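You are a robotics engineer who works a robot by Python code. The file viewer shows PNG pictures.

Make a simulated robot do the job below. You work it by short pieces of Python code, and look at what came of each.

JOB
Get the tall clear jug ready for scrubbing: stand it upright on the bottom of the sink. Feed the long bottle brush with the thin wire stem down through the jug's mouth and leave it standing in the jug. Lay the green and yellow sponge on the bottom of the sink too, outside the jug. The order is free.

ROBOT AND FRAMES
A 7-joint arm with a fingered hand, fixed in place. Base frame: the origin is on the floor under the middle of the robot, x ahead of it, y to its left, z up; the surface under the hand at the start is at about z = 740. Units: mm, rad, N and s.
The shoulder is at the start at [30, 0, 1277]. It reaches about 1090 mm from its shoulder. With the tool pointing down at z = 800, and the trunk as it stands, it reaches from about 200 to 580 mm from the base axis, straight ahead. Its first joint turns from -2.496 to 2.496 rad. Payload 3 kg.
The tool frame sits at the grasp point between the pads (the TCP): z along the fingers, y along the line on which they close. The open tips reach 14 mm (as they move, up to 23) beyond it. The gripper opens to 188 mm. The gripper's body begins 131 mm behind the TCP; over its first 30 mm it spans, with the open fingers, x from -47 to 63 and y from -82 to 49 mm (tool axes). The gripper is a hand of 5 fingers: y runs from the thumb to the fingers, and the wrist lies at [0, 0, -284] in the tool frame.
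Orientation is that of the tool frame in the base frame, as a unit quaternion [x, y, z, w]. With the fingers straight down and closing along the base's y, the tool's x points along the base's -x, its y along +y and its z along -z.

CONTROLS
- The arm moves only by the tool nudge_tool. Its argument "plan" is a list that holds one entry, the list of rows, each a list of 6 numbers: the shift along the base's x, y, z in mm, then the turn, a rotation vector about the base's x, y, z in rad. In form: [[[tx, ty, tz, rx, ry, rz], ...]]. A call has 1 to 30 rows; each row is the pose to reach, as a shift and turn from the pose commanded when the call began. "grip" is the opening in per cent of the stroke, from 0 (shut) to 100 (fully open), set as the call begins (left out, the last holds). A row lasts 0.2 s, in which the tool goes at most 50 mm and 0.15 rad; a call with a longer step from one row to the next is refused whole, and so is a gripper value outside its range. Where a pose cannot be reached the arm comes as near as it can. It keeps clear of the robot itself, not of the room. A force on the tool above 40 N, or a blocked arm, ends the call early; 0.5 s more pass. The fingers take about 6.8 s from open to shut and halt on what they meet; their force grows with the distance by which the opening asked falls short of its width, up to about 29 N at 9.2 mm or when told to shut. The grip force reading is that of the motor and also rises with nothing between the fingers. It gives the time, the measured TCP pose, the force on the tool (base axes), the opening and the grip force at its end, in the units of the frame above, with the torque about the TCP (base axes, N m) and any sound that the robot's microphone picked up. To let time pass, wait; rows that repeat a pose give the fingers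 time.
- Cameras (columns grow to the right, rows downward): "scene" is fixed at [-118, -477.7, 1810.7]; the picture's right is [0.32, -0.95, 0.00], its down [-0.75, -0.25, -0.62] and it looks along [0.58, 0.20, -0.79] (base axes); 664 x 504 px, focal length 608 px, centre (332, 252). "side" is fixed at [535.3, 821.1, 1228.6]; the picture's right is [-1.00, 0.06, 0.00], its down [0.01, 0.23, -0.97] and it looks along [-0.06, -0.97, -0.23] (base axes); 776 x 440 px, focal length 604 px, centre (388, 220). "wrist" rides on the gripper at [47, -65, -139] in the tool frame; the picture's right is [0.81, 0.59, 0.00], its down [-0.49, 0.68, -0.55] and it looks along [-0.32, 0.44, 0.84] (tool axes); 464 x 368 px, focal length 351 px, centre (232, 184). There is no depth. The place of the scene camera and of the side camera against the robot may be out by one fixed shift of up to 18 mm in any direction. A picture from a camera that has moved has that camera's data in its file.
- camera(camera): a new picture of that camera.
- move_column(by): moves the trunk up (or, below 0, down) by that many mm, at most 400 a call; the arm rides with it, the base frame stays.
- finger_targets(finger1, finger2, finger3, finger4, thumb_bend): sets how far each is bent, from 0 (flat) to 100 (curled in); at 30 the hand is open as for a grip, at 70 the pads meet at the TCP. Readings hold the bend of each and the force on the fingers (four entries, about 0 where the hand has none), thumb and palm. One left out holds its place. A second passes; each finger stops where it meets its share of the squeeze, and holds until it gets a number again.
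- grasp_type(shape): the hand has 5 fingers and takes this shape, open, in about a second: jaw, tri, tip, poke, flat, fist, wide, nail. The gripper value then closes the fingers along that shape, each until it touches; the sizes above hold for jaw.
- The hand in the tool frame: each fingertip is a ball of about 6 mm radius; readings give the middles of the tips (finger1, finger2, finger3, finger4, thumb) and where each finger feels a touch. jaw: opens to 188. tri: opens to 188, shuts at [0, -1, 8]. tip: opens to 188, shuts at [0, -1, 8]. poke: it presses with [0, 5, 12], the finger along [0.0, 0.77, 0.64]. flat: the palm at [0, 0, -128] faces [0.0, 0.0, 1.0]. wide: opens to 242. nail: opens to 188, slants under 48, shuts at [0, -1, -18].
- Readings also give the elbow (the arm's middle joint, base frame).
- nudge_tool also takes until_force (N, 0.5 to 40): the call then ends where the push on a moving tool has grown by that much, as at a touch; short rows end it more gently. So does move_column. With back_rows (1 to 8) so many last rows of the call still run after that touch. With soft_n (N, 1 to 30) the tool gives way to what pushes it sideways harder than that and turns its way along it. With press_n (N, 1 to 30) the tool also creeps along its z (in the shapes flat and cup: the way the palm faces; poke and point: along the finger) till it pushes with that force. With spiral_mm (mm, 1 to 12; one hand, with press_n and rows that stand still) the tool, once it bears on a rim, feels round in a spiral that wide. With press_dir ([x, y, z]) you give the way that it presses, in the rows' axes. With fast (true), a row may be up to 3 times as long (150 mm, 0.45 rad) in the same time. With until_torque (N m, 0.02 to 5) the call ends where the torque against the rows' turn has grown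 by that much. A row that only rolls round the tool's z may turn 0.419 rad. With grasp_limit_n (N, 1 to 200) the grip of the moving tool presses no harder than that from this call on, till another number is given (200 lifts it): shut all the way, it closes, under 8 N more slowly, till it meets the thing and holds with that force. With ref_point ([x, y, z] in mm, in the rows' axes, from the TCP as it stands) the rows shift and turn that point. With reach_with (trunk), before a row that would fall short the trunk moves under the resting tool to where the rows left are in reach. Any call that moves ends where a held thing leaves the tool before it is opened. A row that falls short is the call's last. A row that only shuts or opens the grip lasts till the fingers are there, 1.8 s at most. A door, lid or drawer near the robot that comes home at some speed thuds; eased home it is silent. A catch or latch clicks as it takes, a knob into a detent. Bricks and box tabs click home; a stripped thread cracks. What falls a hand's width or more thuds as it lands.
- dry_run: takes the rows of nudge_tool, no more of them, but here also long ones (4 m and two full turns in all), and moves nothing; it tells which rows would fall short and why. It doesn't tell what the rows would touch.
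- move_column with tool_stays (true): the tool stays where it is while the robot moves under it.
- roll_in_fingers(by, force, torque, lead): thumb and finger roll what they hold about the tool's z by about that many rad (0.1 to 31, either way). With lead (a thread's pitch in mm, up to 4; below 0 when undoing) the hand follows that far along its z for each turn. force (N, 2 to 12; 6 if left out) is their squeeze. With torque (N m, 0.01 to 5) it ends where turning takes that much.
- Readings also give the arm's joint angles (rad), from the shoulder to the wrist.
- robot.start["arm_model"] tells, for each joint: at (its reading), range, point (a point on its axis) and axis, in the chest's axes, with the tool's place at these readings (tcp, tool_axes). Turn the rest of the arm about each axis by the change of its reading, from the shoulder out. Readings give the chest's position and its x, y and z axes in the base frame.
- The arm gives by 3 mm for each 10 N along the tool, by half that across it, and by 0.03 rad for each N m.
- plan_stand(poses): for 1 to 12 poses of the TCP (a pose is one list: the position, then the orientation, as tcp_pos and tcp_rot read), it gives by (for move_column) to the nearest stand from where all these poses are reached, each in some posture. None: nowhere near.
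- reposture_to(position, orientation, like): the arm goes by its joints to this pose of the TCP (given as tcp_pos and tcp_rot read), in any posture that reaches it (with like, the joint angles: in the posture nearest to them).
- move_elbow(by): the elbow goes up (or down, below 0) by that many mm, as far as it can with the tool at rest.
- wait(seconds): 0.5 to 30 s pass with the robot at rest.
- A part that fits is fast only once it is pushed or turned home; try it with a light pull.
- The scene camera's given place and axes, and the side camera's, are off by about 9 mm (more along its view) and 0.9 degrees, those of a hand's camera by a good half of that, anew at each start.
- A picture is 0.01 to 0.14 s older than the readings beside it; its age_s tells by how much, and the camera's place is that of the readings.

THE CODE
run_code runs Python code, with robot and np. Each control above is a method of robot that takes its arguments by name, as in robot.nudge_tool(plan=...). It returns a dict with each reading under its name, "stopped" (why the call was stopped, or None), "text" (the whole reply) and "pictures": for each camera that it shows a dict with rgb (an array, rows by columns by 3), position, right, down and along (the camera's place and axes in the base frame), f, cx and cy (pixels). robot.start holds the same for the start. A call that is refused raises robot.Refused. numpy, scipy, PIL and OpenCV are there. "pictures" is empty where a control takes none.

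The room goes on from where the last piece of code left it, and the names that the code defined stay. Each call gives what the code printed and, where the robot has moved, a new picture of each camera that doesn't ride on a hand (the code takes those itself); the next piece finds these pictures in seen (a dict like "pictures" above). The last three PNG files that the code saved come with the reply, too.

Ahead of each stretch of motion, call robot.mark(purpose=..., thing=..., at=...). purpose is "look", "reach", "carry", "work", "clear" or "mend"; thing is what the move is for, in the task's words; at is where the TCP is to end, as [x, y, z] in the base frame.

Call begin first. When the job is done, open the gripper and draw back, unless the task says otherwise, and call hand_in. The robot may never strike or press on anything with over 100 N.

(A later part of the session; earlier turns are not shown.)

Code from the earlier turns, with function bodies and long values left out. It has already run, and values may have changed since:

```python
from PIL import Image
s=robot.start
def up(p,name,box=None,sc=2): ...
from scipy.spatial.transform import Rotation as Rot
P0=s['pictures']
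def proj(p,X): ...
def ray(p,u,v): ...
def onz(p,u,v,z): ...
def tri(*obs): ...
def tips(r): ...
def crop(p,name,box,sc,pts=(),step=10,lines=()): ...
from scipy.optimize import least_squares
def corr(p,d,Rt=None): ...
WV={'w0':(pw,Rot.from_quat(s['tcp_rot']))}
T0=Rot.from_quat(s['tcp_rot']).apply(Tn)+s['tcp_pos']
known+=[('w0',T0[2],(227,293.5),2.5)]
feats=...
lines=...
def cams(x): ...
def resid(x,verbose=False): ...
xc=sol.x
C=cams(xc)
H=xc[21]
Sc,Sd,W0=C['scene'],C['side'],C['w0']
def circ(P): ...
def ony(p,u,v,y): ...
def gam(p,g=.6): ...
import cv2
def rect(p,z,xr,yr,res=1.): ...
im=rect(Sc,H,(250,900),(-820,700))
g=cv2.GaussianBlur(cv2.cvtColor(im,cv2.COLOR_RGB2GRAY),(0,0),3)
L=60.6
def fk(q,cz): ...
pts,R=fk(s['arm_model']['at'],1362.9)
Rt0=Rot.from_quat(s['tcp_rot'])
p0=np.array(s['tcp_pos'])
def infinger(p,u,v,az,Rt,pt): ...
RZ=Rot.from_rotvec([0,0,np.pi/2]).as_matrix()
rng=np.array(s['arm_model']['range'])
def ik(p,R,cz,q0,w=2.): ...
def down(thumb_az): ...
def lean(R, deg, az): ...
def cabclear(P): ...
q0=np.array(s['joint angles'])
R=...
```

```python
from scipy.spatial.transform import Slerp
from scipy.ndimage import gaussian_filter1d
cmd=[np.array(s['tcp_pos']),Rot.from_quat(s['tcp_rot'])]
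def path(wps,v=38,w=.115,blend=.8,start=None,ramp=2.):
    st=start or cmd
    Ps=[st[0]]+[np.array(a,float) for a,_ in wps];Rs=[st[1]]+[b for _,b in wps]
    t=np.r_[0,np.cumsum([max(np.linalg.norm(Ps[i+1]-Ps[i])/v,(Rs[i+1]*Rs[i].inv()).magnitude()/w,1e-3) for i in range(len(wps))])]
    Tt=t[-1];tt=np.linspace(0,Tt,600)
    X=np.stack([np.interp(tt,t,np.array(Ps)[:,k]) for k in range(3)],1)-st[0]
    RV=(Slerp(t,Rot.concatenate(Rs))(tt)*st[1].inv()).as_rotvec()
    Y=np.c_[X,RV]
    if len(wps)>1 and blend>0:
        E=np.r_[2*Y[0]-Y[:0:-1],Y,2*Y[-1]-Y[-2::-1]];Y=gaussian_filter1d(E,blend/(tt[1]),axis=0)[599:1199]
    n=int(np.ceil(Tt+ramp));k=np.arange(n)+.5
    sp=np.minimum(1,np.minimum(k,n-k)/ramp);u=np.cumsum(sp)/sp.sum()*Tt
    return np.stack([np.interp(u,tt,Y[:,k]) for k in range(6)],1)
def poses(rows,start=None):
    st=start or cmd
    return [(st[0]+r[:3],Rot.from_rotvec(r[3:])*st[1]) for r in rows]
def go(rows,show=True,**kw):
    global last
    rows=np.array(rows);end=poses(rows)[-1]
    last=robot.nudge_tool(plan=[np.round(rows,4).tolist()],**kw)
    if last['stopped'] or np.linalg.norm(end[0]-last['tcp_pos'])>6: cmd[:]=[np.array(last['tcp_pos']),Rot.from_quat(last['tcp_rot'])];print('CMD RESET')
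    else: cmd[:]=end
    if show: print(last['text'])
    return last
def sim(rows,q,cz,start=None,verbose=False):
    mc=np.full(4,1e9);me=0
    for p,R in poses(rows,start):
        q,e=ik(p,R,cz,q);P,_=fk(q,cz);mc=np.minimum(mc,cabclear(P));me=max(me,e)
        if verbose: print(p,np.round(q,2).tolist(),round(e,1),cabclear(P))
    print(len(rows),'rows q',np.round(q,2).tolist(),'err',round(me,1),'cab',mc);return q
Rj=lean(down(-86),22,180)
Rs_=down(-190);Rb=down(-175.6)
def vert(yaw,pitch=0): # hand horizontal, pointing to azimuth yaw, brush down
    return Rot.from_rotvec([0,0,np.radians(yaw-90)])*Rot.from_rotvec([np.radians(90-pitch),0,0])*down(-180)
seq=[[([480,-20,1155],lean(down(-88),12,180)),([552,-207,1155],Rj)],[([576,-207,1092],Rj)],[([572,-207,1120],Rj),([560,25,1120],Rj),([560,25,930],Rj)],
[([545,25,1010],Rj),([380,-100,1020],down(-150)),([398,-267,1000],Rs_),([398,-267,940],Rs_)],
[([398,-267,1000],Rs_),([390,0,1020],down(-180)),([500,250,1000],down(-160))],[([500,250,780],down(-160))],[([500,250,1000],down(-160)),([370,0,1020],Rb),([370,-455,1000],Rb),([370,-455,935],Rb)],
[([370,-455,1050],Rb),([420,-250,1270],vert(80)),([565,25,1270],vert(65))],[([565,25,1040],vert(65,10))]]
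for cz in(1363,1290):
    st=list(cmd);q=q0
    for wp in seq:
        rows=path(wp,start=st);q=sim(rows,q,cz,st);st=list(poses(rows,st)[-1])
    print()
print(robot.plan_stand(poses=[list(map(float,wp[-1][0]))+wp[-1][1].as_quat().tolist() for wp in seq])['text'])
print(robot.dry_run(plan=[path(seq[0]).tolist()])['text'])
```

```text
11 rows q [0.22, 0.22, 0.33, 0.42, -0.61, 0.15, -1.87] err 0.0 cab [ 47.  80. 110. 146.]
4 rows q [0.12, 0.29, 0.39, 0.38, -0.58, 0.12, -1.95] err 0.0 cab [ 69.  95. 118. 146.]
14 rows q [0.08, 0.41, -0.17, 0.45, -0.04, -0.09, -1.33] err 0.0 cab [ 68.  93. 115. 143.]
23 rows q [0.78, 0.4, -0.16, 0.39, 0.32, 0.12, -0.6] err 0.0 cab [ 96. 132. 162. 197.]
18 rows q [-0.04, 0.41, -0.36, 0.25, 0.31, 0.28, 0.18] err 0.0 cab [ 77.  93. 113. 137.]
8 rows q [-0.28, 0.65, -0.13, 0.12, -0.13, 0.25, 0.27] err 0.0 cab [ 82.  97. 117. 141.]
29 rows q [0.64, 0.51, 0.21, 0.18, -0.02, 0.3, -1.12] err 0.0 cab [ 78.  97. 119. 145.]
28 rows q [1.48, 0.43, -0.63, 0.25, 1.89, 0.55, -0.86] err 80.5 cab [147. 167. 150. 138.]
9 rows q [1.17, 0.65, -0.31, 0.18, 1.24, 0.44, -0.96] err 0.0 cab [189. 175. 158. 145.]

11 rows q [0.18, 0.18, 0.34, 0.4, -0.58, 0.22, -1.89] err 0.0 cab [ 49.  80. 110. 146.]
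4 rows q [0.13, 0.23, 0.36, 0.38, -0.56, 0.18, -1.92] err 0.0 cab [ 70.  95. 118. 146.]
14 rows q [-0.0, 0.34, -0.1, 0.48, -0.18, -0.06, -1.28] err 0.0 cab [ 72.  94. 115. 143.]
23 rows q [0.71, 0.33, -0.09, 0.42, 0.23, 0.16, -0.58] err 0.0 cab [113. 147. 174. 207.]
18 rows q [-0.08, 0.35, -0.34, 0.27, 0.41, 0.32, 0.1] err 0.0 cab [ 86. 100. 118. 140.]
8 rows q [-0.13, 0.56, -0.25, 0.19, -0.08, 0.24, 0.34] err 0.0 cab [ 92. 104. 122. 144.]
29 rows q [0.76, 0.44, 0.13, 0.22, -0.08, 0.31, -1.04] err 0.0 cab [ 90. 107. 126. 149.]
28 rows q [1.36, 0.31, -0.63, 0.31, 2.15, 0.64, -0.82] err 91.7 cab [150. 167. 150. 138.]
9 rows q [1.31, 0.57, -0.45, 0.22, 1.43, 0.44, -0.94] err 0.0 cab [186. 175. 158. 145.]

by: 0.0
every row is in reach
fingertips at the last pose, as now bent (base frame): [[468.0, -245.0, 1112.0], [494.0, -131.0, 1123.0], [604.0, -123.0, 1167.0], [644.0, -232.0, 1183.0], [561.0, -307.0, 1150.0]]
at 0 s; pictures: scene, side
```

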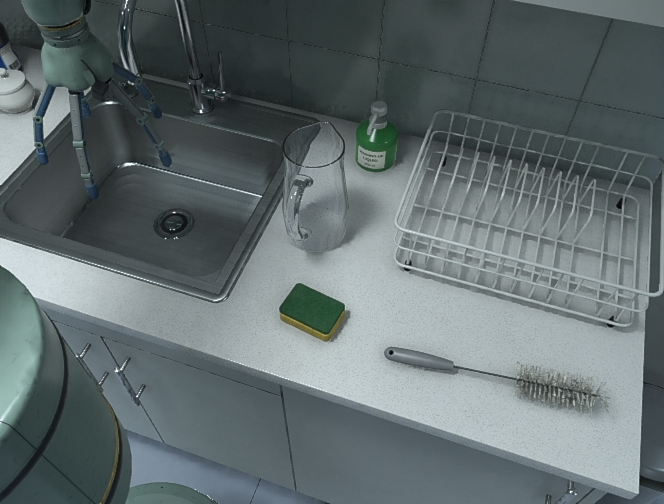

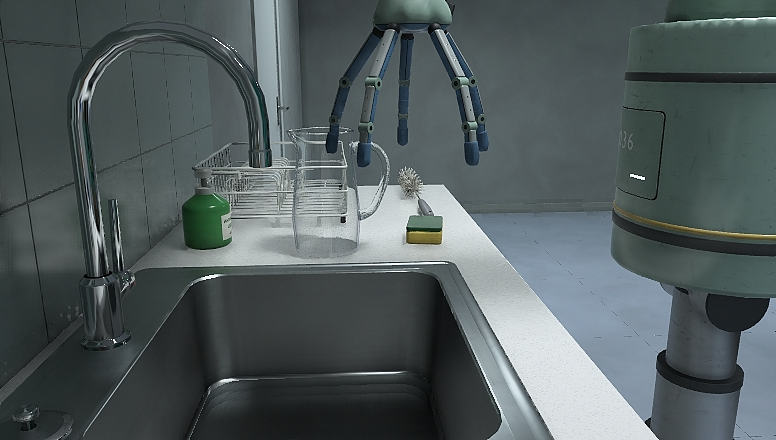

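```python
mid=rng.mean(1);half=(rng[:,1]-rng[:,0])/2
def best(p,R,cz,seeds):
    out=[]
    for sd in seeds:
        def f(q):
            P,M=fk(q,cz);return np.r_[P[-1]-p,300*Rot.from_matrix(M@RZ@R.as_matrix().T).as_rotvec(),1.0*((q-mid)/half)**4]
        o=least_squares(f,sd,bounds=(rng[:,0],rng[:,1]),max_nfev=40);out.append((o.cost,o.x,np.linalg.norm(o.fun[:6])))
    _,q,e=min(out,key=lambda a:a[0]);return q,e
seeds=[np.array([.6,.4,0,.55,1.,-.5,-1.]),np.array([.5,.4,0,.55,-1.,-.5,1.]),np.array([.9,.4,-.2,.5,2.,.5,-1.])]
import time;t0=time.time()
for jp in[(565,25),(540,270)]:
  for yaw in((20,45,65) if jp[1]<100 else (35,60,80)):
    for cz in(1363,1250):
      o=[]
      for z in(1265,1040):
        q,e=best(np.r_[jp,z],vert(yaw),cz,seeds[1:]);o.append((np.round(q,2).tolist(),round(e)))
      print(jp,yaw,cz,*o)
print(time.time()-t0)
```

```text
(565, 25) 20 1363 ([0.56, 0.39, 0.35, 0.65, -1.43, -0.46, 0.86], 10) ([0.94, 0.63, -0.3, 0.45, -0.74, -0.61, 1.1], 0)
(565, 25) 20 1250 ([0.59, 0.24, 0.28, 0.65, -1.33, -0.41, 1.27], 42) ([0.36, 0.51, 0.42, 0.56, -1.52, -0.52, 0.92], 0)
(565, 25) 45 1363 ([0.6, 0.36, 0.18, 0.51, 1.43, 0.47, -1.58], 0) ([0.74, 0.62, -0.02, 0.33, -1.48, -0.52, 1.53], 0)
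(565, 25) 45 1250 ([0.59, 0.25, 0.27, 0.55, 1.31, 0.41, -1.34], 0) ([0.56, 0.49, 0.16, 0.44, -1.65, -0.51, 1.49], 0)
(565, 25) 65 1363 ([0.59, 0.42, 0.1, 0.36, 1.24, 0.55, -1.13], 0) ([0.6, 0.65, 0.06, 0.19, 1.35, 0.56, -1.16], 11)
(565, 25) 65 1250 ([0.52, 0.32, 0.18, 0.39, 1.13, 0.54, -0.94], 0) ([0.93, 0.54, -0.18, 0.28, 1.45, 0.54, -1.15], 0)
(540, 270) 35 1363 ([-0.16, 0.41, 0.56, 0.65, -1.35, -0.46, 0.69], 15) ([-1.03, 0.64, 0.54, 0.44, -0.71, -0.68, 1.57], 0)
(540, 270) 35 1250 ([-0.09, 0.24, 0.38, 0.65, -1.0, -0.41, 1.03], 50) ([-0.35, 0.5, 0.47, 0.57, -1.24, -0.59, 0.91], 0)
(540, 270) 60 1363 ([0.01, 0.36, 0.31, 0.54, -1.57, -0.43, 1.4], 0) ([0.22, 0.61, -0.05, 0.36, -1.17, -0.54, 1.42], 0)
(540, 270) 60 1250 ([0.07, 0.24, 0.28, 0.58, -1.51, -0.38, 1.57], 0) ([-0.06, 0.48, 0.26, 0.47, -1.49, -0.51, 1.37], 0)
(540, 270) 80 1363 ([0.19, 0.4, 0.02, 0.41, 1.53, 0.52, -1.25], 0) ([0.11, 0.65, 0.06, 0.22, 1.55, 0.54, -1.24], 3)
(540, 270) 80 1250 ([0.12, 0.3, 0.11, 0.44, 1.41, 0.5, -1.06], 0) ([0.4, 0.52, -0.16, 0.33, 1.67, 0.52, -1.29], 0)
1.4582312107086182
at 0 s; pictures: none, as the robot has not moved
```

```python
robot.mark(purpose='reach',thing='tall clear jug',at=[576,-207,1092])
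r=robot.grasp_type(shape='tri');print(r['fingertips'],r['bend'])
r1=go(path([([478,-20,1153],lean(down(-88),14,180)),([554,-207,1155],Rj)]),grip=76)
w1=robot.camera(camera='wrist')['pictures']['wrist']
def wc(p,r): return corr(p,xc[12:18],Rot.from_quat(r['tcp_rot']))
def fx(p,n): 
    q=dict(C[n]);q['rgb']=p['rgb'];return q
def ring(c,r,z): return [np.array([c[0]+r*np.cos(a),c[1]+r*np.sin(a),z]) for a in np.linspace(0,2*np.pi,49)]
J=np.array([582,-207.])
crop(wc(w1,r1),'c.png',(0,0,464,368),3,tips(r1),step=20,lines=[ring(J,48.6,1119),ring(J,55,911)])
s1=robot.camera(camera='scene')['pictures']['scene'];d1=robot.camera(camera='side')['pictures']['side']
crop(fx(s1,'scene'),'a.png',(220,20,420,260),5,tips(r1))
crop(fx(d1,'side'),'b.png',(240,0,480,180),6,tips(r1))
print(cabclear(fk(r1['joint angles'],r1['chest position'][2])[0]))
```

```text
[[136.3, -44.0, -17.1], [59.0, 80.2, 8.3], [-59.1, 81.0, 7.8], [-135.5, -45.2, -15.6], [-0.5, -100.3, 7.6]] [0.0, 30.0, 30.0, 0.0, 30.0]
clock: 3.6
tcp_pos: [554.0, -208.5, 1154.4]
tcp_rot: [-0.036, 0.981, -0.008, 0.189]
ft_force: [-0.2, 0.3, 0.1]
ft_torque: [0.0, 0.03, -0.02]
gripper_width: 142.5
gripper_force: 0.0
shape: tri
bend: [0.0, 40.0, 40.0, 0.0, 40.0]
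finger forces: [0.0, 0.1, 0.1, 0.0, 0.0, 0.1]
fingertips: [[138.9, -44.9, -18.2], [46.1, 63.0, 8.3], [-45.6, 63.5, 8.0], [-139.1, -44.9, -18.4], [-0.6, -77.7, 7.0]]
joint angles: [0.197, 0.223, 0.354, 0.414, -0.654, 0.155, -1.848]
elbow: [291.5, -190.3, 1596.6]
joints allow a turn about the tool's z of: [5.76, -1.222]
trunk travel left (down, up): [-386.0, 104.0]
chest position: [0.5, 1.0, 1362.9]
chest axes: [[1.0, 0.0, -0.0001], [0.0, 1.0, -0.0001], [0.0001, 0.0001, 1.0]]
[ 66.  92. 116. 144.]
at 4 s; pictures: scene, side, c.png, a.png, b.png
```

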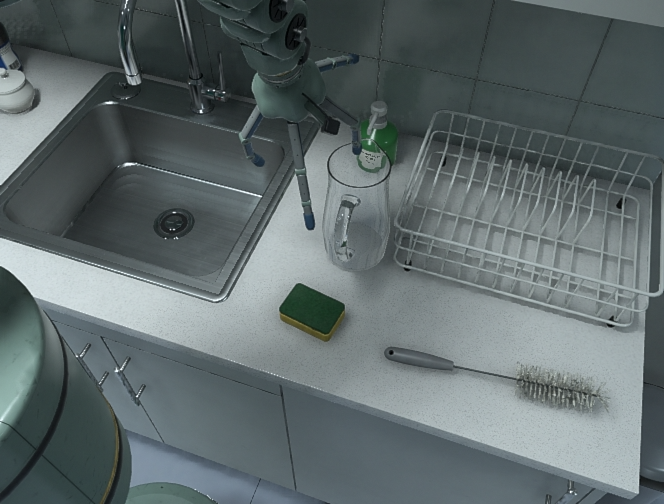

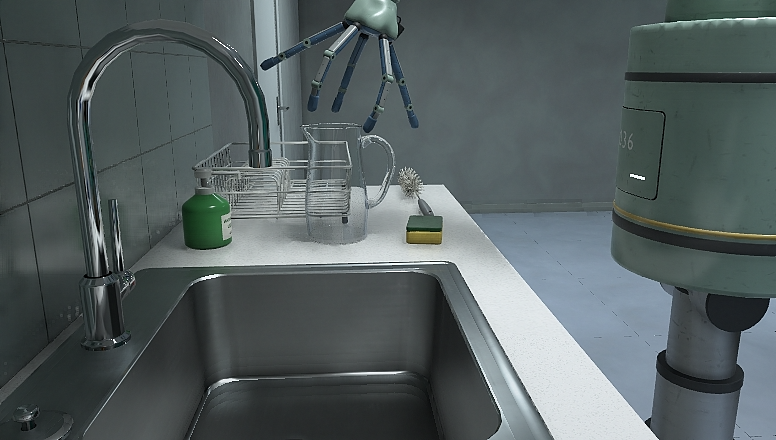

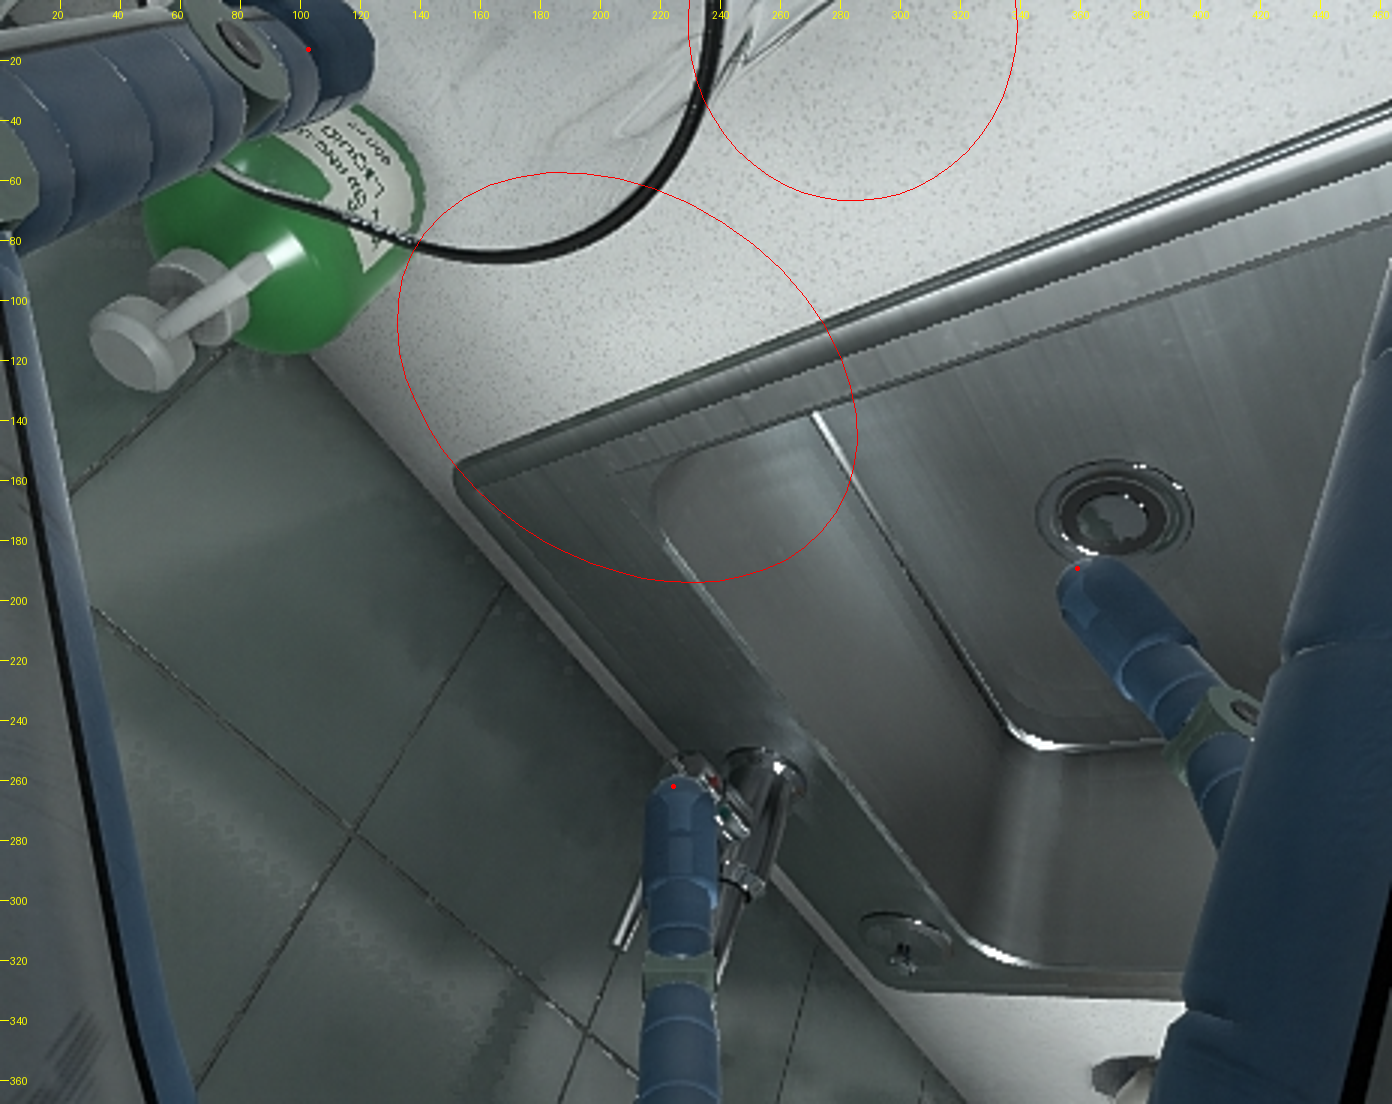

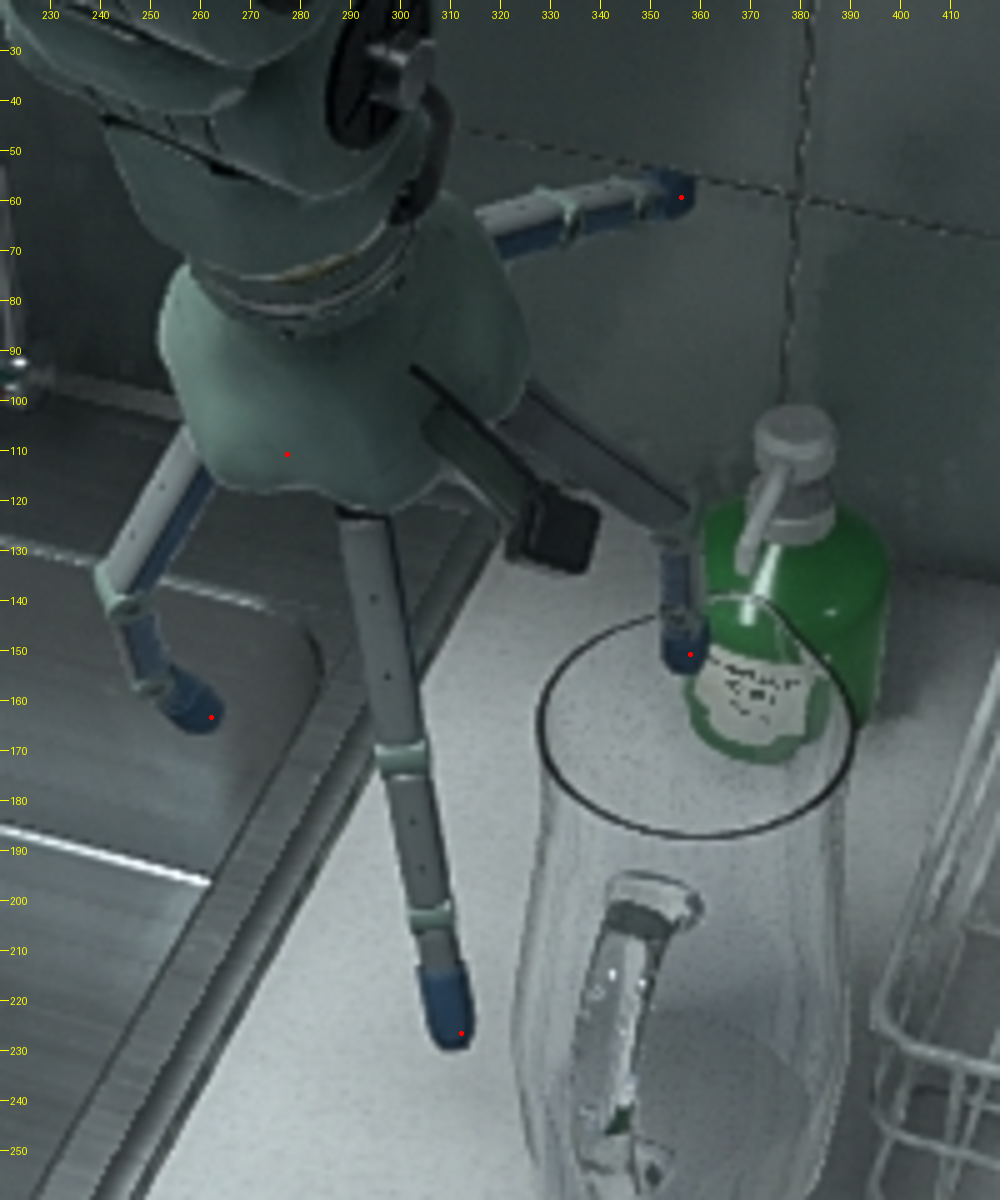

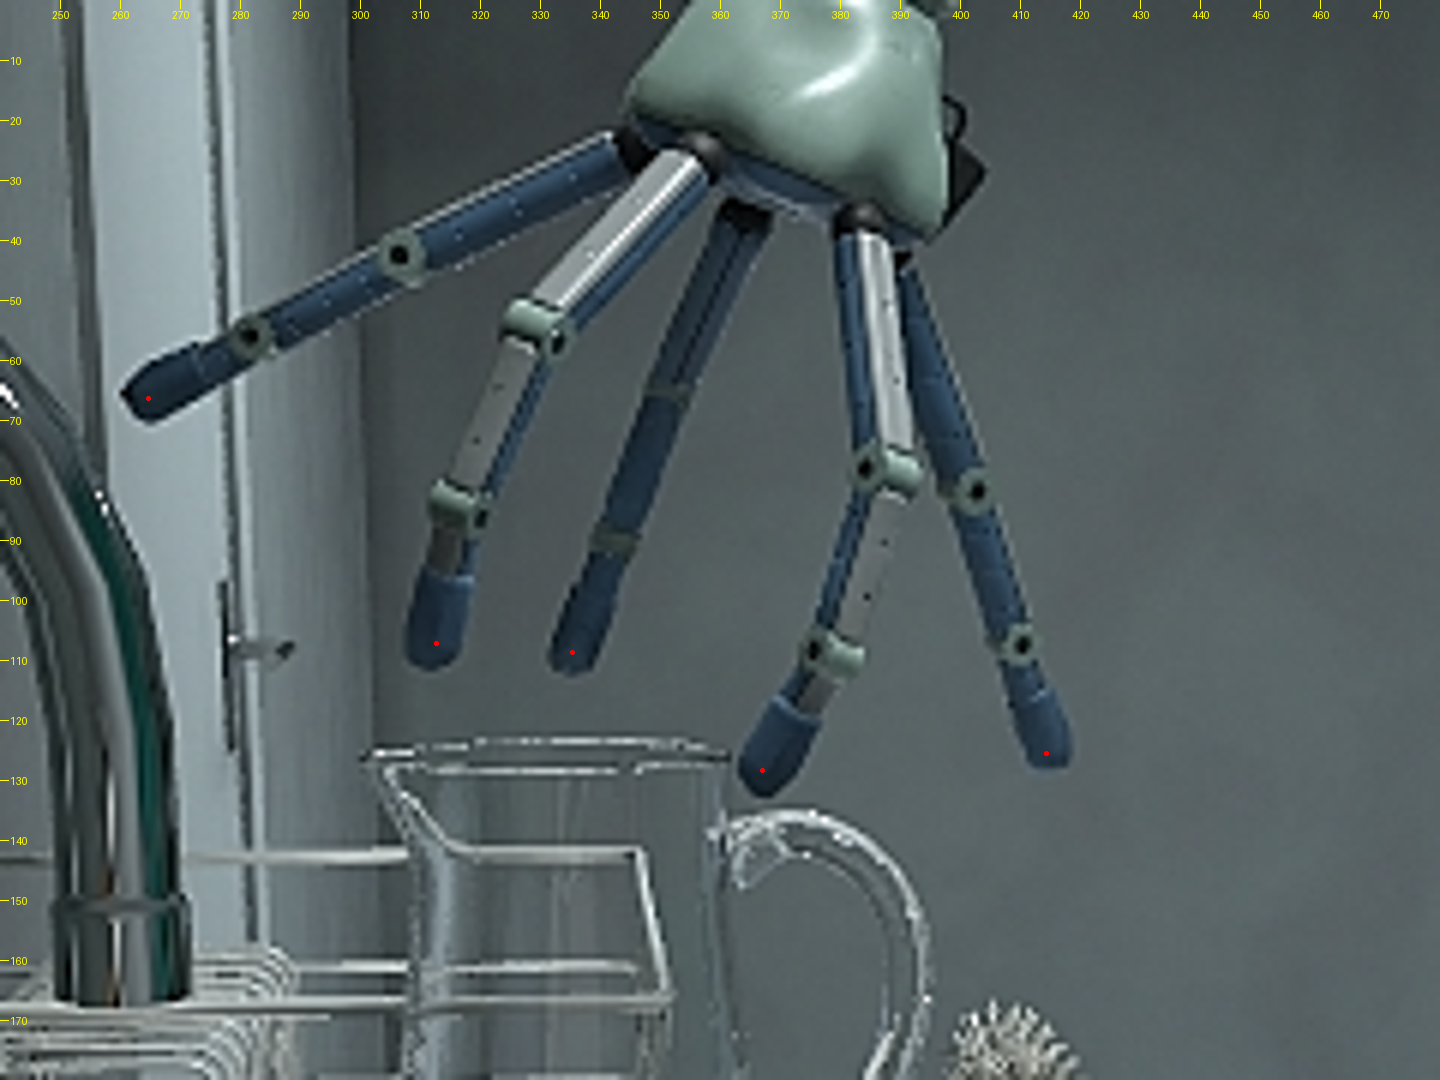

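```python
WV['w1']=(w1,Rot.from_quat(r1['tcp_rot']))
T1=tips(r1);print(T1)
known+=[('scene',T1[i],uv,1.) for i,uv in [(0,(310.5,226.3)),(1,(261,163)),(3,(355.3,59.5)),(4,(357,151))]]
known+=[('side',T1[i],uv,1.) for i,uv in enumerate([(414.8,124.5),(366.8,129),(311.8,107.7),(264.3,66.5),(335.2,109)])]
known+=[('w1',T1[2],(226,268),3.),('w1',T1[1],(364,197),4.)]
feats['drain'].append(('w1',371.5,171.8));feats['pump'].append(('w1',45.5,115));feats['tile1'].append(('w1',194.5,343.5));feats['lever'].append(('w1',206.5,315));feats['knob'].append(('w1',301,321));feats['fbase'].append(('w1',255,258))
feats['tile2']=[('scene',289,41),('w1',117.7,277.5)]
lines[2][3].extend([('w1',105,120),('w1',220,248),('w1',322,367)]);lines[4][3].extend([('w1',310,330.5),('w1',393,334)])
XS=np.r_[[5]*3,[.01]*3,[5]*3,[.01]*3,[5]*3,[.01]*3,[5]*3,5,.01]
xc=least_squares(resid,xc,loss='soft_l1',x_scale=XS).x;print(np.round(xc,4).tolist());resid(xc,True);C=cams(xc);H=xc[21];Sc,Sd=C['scene'],C['side']
ob=[(Sc,u,v) for u,v in[(328,165),(332,176),(345,185),(360,187.3),(378,183.5),(387.5,175),(390.6,165),(334,151.5)]]+[(C['w1'],u,v) for u,v in[(238,5),(234,32),(220,60),(200,78),(170,85.5)]]
def fj(x): return [np.linalg.norm(onz(p,u,v,x[2])[:2]-x[:2])-x[3] for p,u,v in ob]+[(ony(Sd,361.5,126,x[1])[2]-x[2])]
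o=least_squares(fj,[565,-285,1119,48]);print(o.x,o.fun)
print([ony(Sd,u,v,o.x[1]) for u,v in[(361.5,126),(300.5,126),(395,165)]],onz(Sc,343,215,1065),onz(Sc,369,139,o.x[2]))
s2=robot.camera(camera='scene')['pictures']['scene']
d=np.abs(cv2.GaussianBlur(s2['rgb'].astype(np.float32),(0,0),1)-cv2.GaussianBlur(P0['scene']['rgb'].astype(np.float32),(0,0),1))
Image.fromarray(np.clip(d*4,0,255).astype(np.uint8)).resize((1328,1008)).save('a.png')
crop(fx(s2,'scene'),'b.png',(300,90,480,290),6,lines=[ring(o.x,o.x[3],o.x[2]),ring(o.x,55,H)])
print('rack top',[onz(Sc,u,v,1032) for u,v in[(396,220),(410,180),(435,115),(405,231)]])
```

```text
[[ 421.7 -263.5 1121.2]
 [ 510.1 -149.1 1127.8]
 [ 594.9 -141.8 1162. ]
 [ 679.  -243.  1224.3]
 [ 562.4 -286.  1150.4]]
[10.6356, 3.8477, -11.1739, -0.0081, 0.0053, 0.0091, -2.7879, -2.2952, 2.4818, 0.0094, -0.0049, -0.0098, 4.3023, -2.297, -8.8419, -0.0046, -0.001, 0.0001, 8.2197, 2.5618, -10.1484, 909.6311, 0.0019]
scene [-0.2 -0.8]
scene [ 0.  -0.3]
scene [-0.6 -0.1]
scene [-0.7  0.4]
scene [-0.9 -0. ]
side [-1.2  0.2]
side [-0.6 -0.4]
side [ 0.2 -0.2]
side [ 0.2 -0.1]
side [0.1 0.1]
w0 [-0.6 -2. ]
scene [0.5 0. ]
scene [0.3 0.3]
scene [-0.5  0.4]
scene [-0.4 -0.3]
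side [-0.5  0.9]
side [ 0.1 -0.6]
side [ 0.6 -0.4]
side [0. 0.]
side [-0.  -0.3]
w1 [-0.4 -4.4]
w1 [-3.2 -5.8]
hole [ 370.4 -413.6  926.9] [[-0.1, 0.1], [-0.1, -0.0]]
junc [ 379.1 -512.5  929.4] [[0.4, -0.8], [0.5, 0.3]]
spout [ 642.6 -209.7 1119. ] [[-0.2, 0.7], [-0.5, -0.5]]
drain [621.8 145.6 743.7] [[0.6, -0.1], [0.7, 0.1], [0.1, 0.1]]
lever [ 827.1   82.6 1068. ] [[-0.5, 0.2], [0.1, -0.1], [-0.7, -0.3]]
knob [820.6 336.8 934.1] [[-0.3, -1.6], [2.2, 1.7], [-0.3, -0.9], [0.1, -0.0]]
pump [ 798.2 -260.1 1046.7] [[0.4, 0.4], [0.1, 0.1], [0.1, 1.2]]
foot [ 552.6 -394.5  910.6] [[0.3, -0.9], [0.7, 0.5]]
tile1 [ 893.5  148.7 1080.7] [[0.4, -0.2], [-0.8, -1.0], [1.2, -0.6]]
tile3 [ 892.6 -229.  1081.1] [[-0.1, 0.1], [-0.1, -0.1]]
tile4 [ 892.2 -416.3 1081.4] [[-0.1, 0.1], [-0.1, -0.1]]
corner [ 281.1 -800.3  909.8] [[-0.1, 0.1], [-0.0, -0.0]]
fbase [828.5 149.3 914.4] [[0.1, 0.3], [-0.6, -0.4], [0.3, 0.1]]
nozzle [ 637.8  149.5 1116.1] [[0.1, 0.2], [-0.2, 0.3]]
tile2 [ 883.1  -45.3 1087.4] [[-0.1, 0.0], [-0.1, -0.0]]
front 279.8 [ 0.6 -0.2 -0.5 -0.  -0.4  0.1]
right -801.0 [ 0.1 -0.2 -0.5 -0.1]
wall 893.8 [  1.1   1.1   2.5   3.1 -10.3   1.5   3.6  -1.7   4.8]
sfront 370.2 [-0.8 -0.4 -0.1 -0.4  1.  -0.8]
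sleft 415.1 [ 2.5 -1.  -0.2 -1.1 -0.7  1.6]
[ 565.2 -289.6 1119.4   49.2] [-1.3 -0.9 -0.5 -1.  -0.  -0.1  0.8 -0.5  1.4  1.4  0.9  0.5 -0.7 -0.7]
[array([ 515.5, -289.6, 1118.7]), array([ 625.9, -289.6, 1119.8]), array([ 454.4, -289.6, 1046.1])] [ 504.  -285.4 1065. ] [ 627.5 -287.5 1119.4]
rack top [array([ 550. , -362.3, 1032. ]), array([ 646. , -360.9, 1032. ]), array([ 828.5, -362.4, 1032. ]), array([ 532.3, -382.3, 1032. ])]
at 4 s; pictures: a.png, b.png
```

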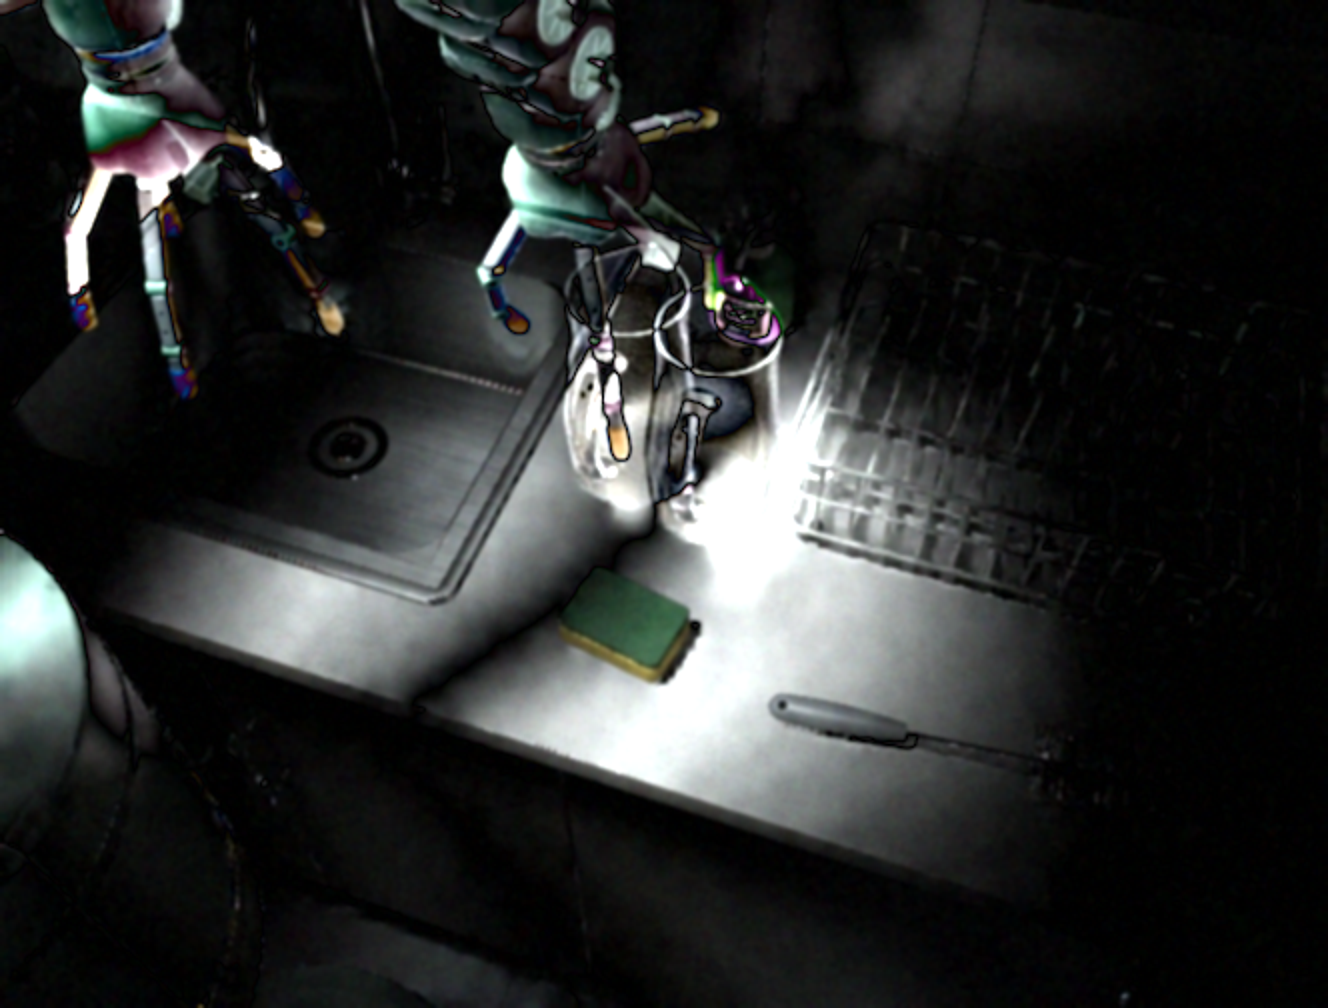

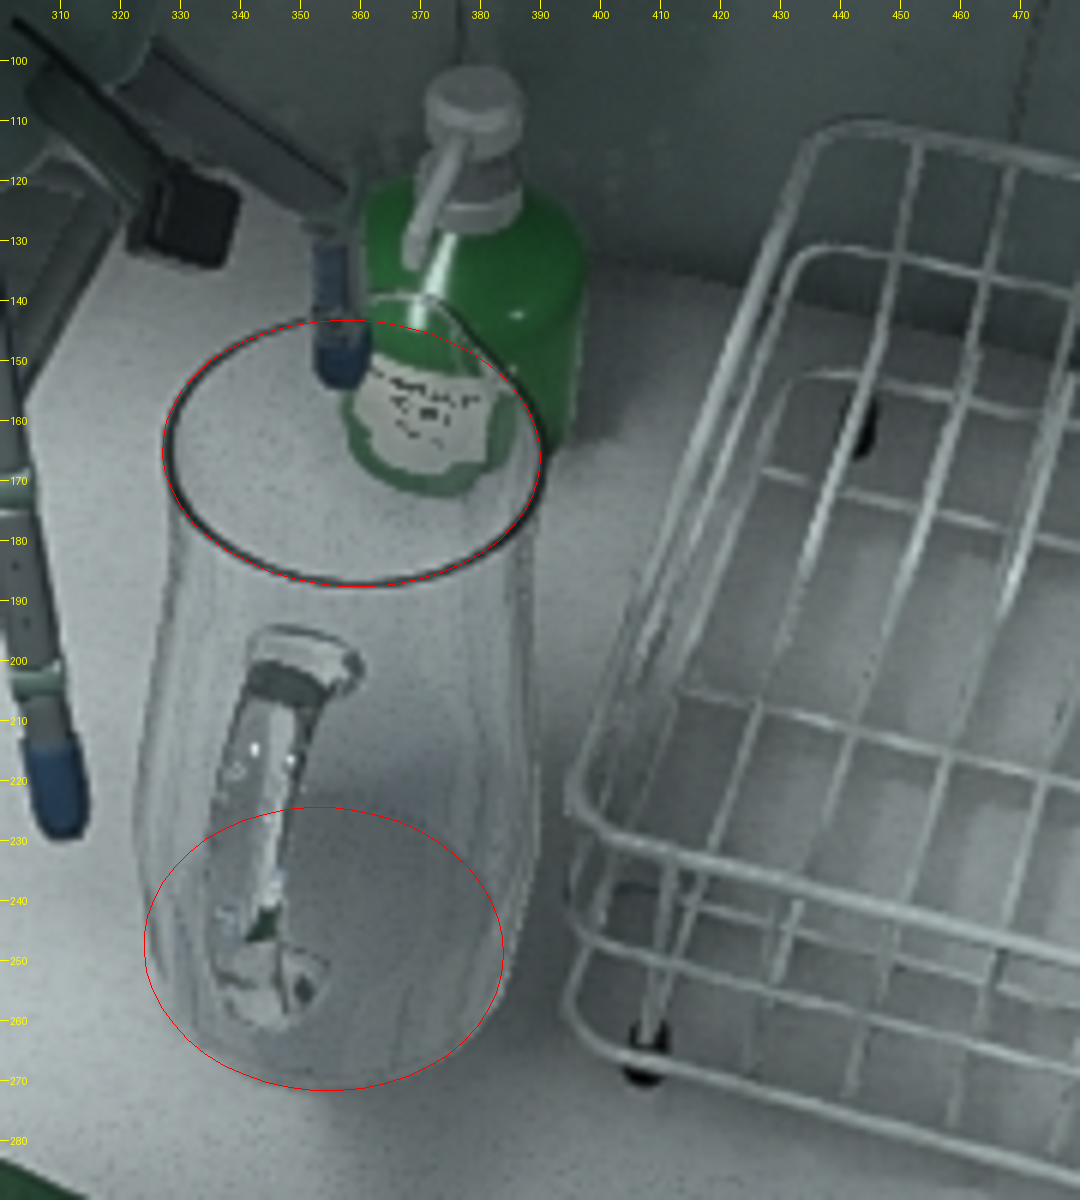

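```python
J=np.array([565,-290.])
robot.mark(purpose='reach',thing='tall clear jug',at=[562,-290,1086])
r2=go(path([([552,-280,1152],Rj),([556,-289,1140],Rj)],v=28))
def shots():
    return [fx(robot.camera(camera=n)['pictures'][n],n) for n in('scene','side')]+[wc(robot.camera(camera='wrist')['pictures']['wrist'],last)]
a,b,c=shots()
crop(c,'c.png',(0,0,464,368),2.5,tips(last),step=20,lines=[ring(J,49,1119.4),ring(J,55,H)])
```

```text
clock: 5.3
tcp_pos: [555.5, -288.5, 1139.6]
tcp_rot: [-0.035, 0.981, -0.007, 0.191]
ft_force: [1.0, 0.0, -0.1]
ft_torque: [0.04, 0.0, 0.02]
gripper_width: 142.6
gripper_force: 0.1
shape: tri
bend: [0.0, 40.0, 40.0, 0.0, 40.0]
finger forces: [0.1, 0.1, 0.1, 0.0, 0.0, 0.0]
fingertips: [[137.4, -44.6, -18.7], [46.1, 63.0, 8.3], [-45.6, 63.5, 8.0], [-139.1, -44.9, -18.4], [-0.6, -77.7, 7.0]]
joint angles: [0.059, 0.258, 0.524, 0.3, -0.557, 0.229, -2.25]
elbow: [284.8, -223.0, 1560.0]
joints allow a turn about the tool's z of: [5.585, -0.698]
trunk travel left (down, up): [-386.0, 104.0]
chest position: [0.6, 0.8, 1362.9]
chest axes: [[1.0, 0.0, -0.0001], [0.0, 1.0, 0.0], [0.0001, 0.0, 1.0]]
at 5 s; pictures: scene, side, c.png
```

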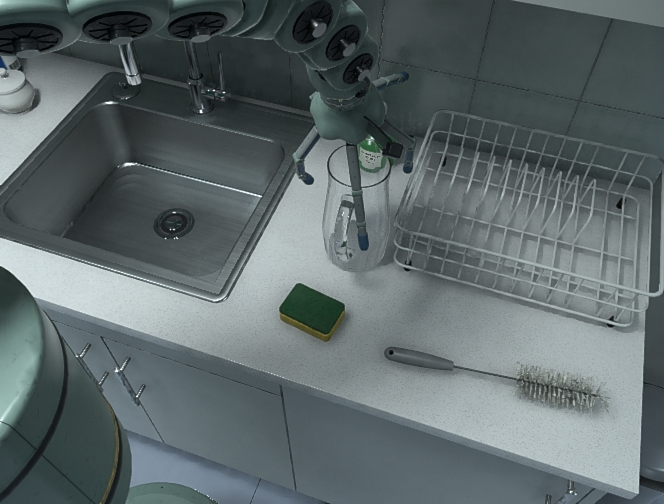

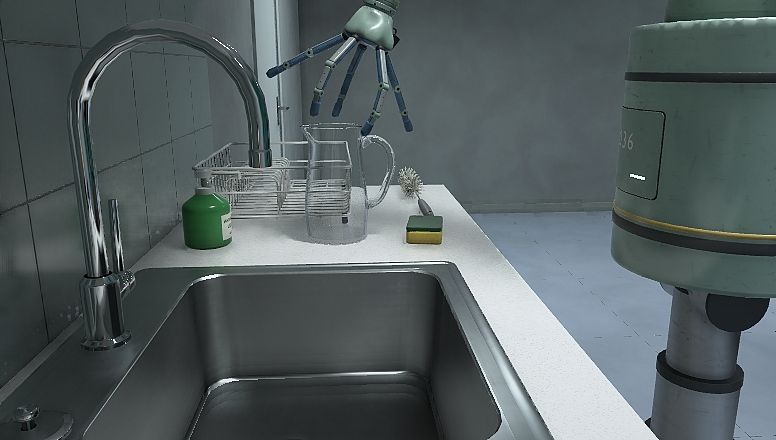

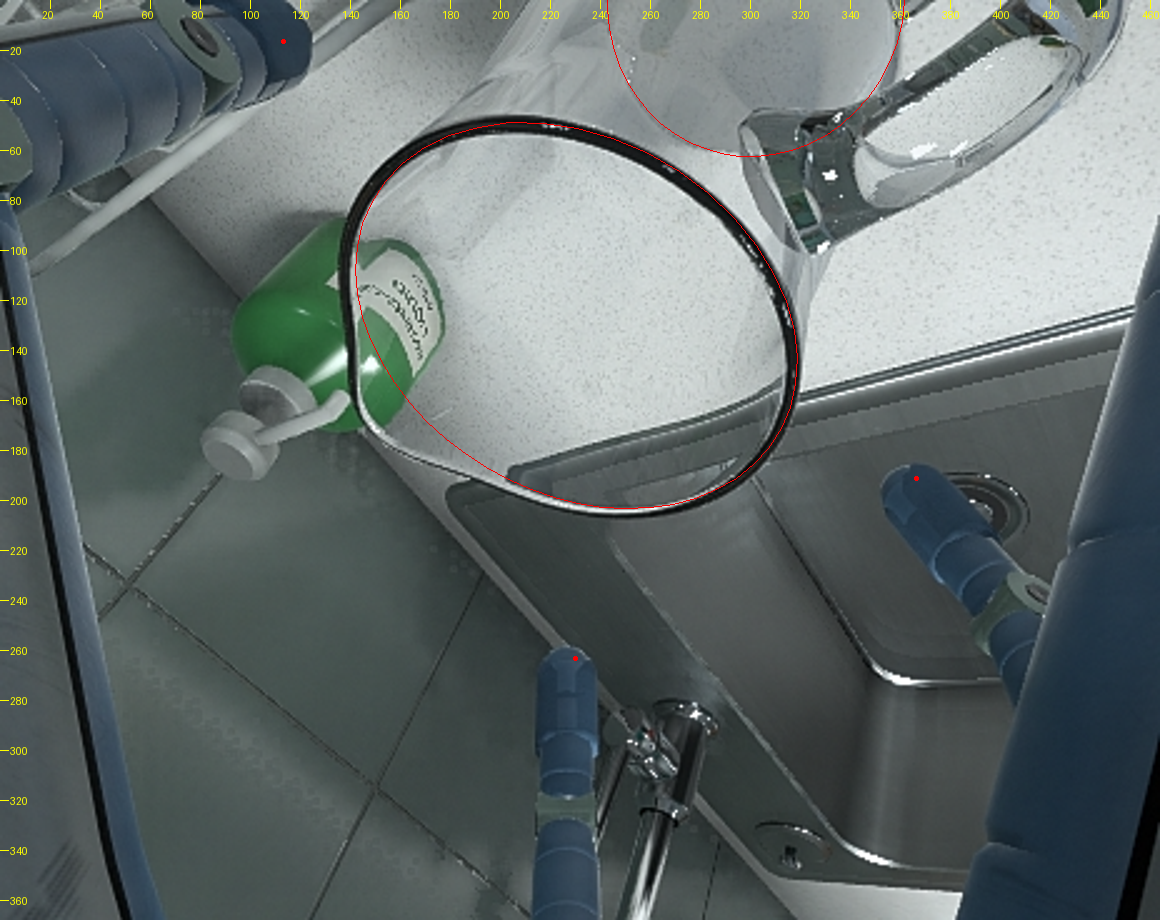

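```python
go(path([([563,-289.5,1087],Rj)],v=18),show=False,grip=68)
print(last['tcp_pos'],last['ft_force'],last['finger forces'],last['stopped'])
if not last['stopped'] and max(last['finger forces'])<1:
    go(np.zeros((2,6)),grip=0,grasp_limit_n=22)
a,b,c=shots()
crop(b,'b.png',(260,30,460,260),5,tips(last))
crop(c,'c.png',(0,0,464,368),2.5,tips(last),step=20,lines=[ring(J,49,1119.4),ring(J,55,H)])
```

```text
[563.0, -288.8, 1087.9] [0.2, 1.0, 0.2] [0.0, 0.0, 0.0, 0.1, 0.0, 0.0] None
clock: 9.2
tcp_pos: [562.9, -288.9, 1087.7]
tcp_rot: [-0.037, 0.981, -0.006, 0.188]
ft_force: [1.2, 0.2, -1.4]
mean force: [0.0, 0.08, 0.23]
ft_torque: [0.09, 0.1, 0.02]
gripper_width: 91.2
gripper_force: 22.0
shape: tri
bend: [18.0, 50.0, 52.0, 18.0, 50.0]
finger forces: [0.1, 12.7, 12.0, 0.1, 21.2, 0.1]
fingertips: [[112.1, -36.0, 1.0], [31.1, 43.1, 6.9], [-29.5, 40.2, 7.1], [-112.3, -35.8, 1.2], [-0.1, -53.3, 6.6]]
touch: [-, [29.7, 41.2, 8.0], [-27.1, 37.1, 6.9], -, [0.0, -50.1, 5.9]]
joint angles: [0.052, 0.316, 0.51, 0.29, -0.358, 0.197, -2.391]
elbow: [310.5, -220.8, 1525.3]
joints allow a turn about the tool's z of: [5.411, -0.524]
trunk travel left (down, up): [-386.0, 104.0]
chest position: [0.2, -0.1, 1362.8]
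chest axes: [[1.0, 0.0, -0.0001], [0.0, 1.0, 0.0001], [0.0001, -0.0001, 1.0]]
at 9 s; pictures: scene, side, b.png, c.png
```

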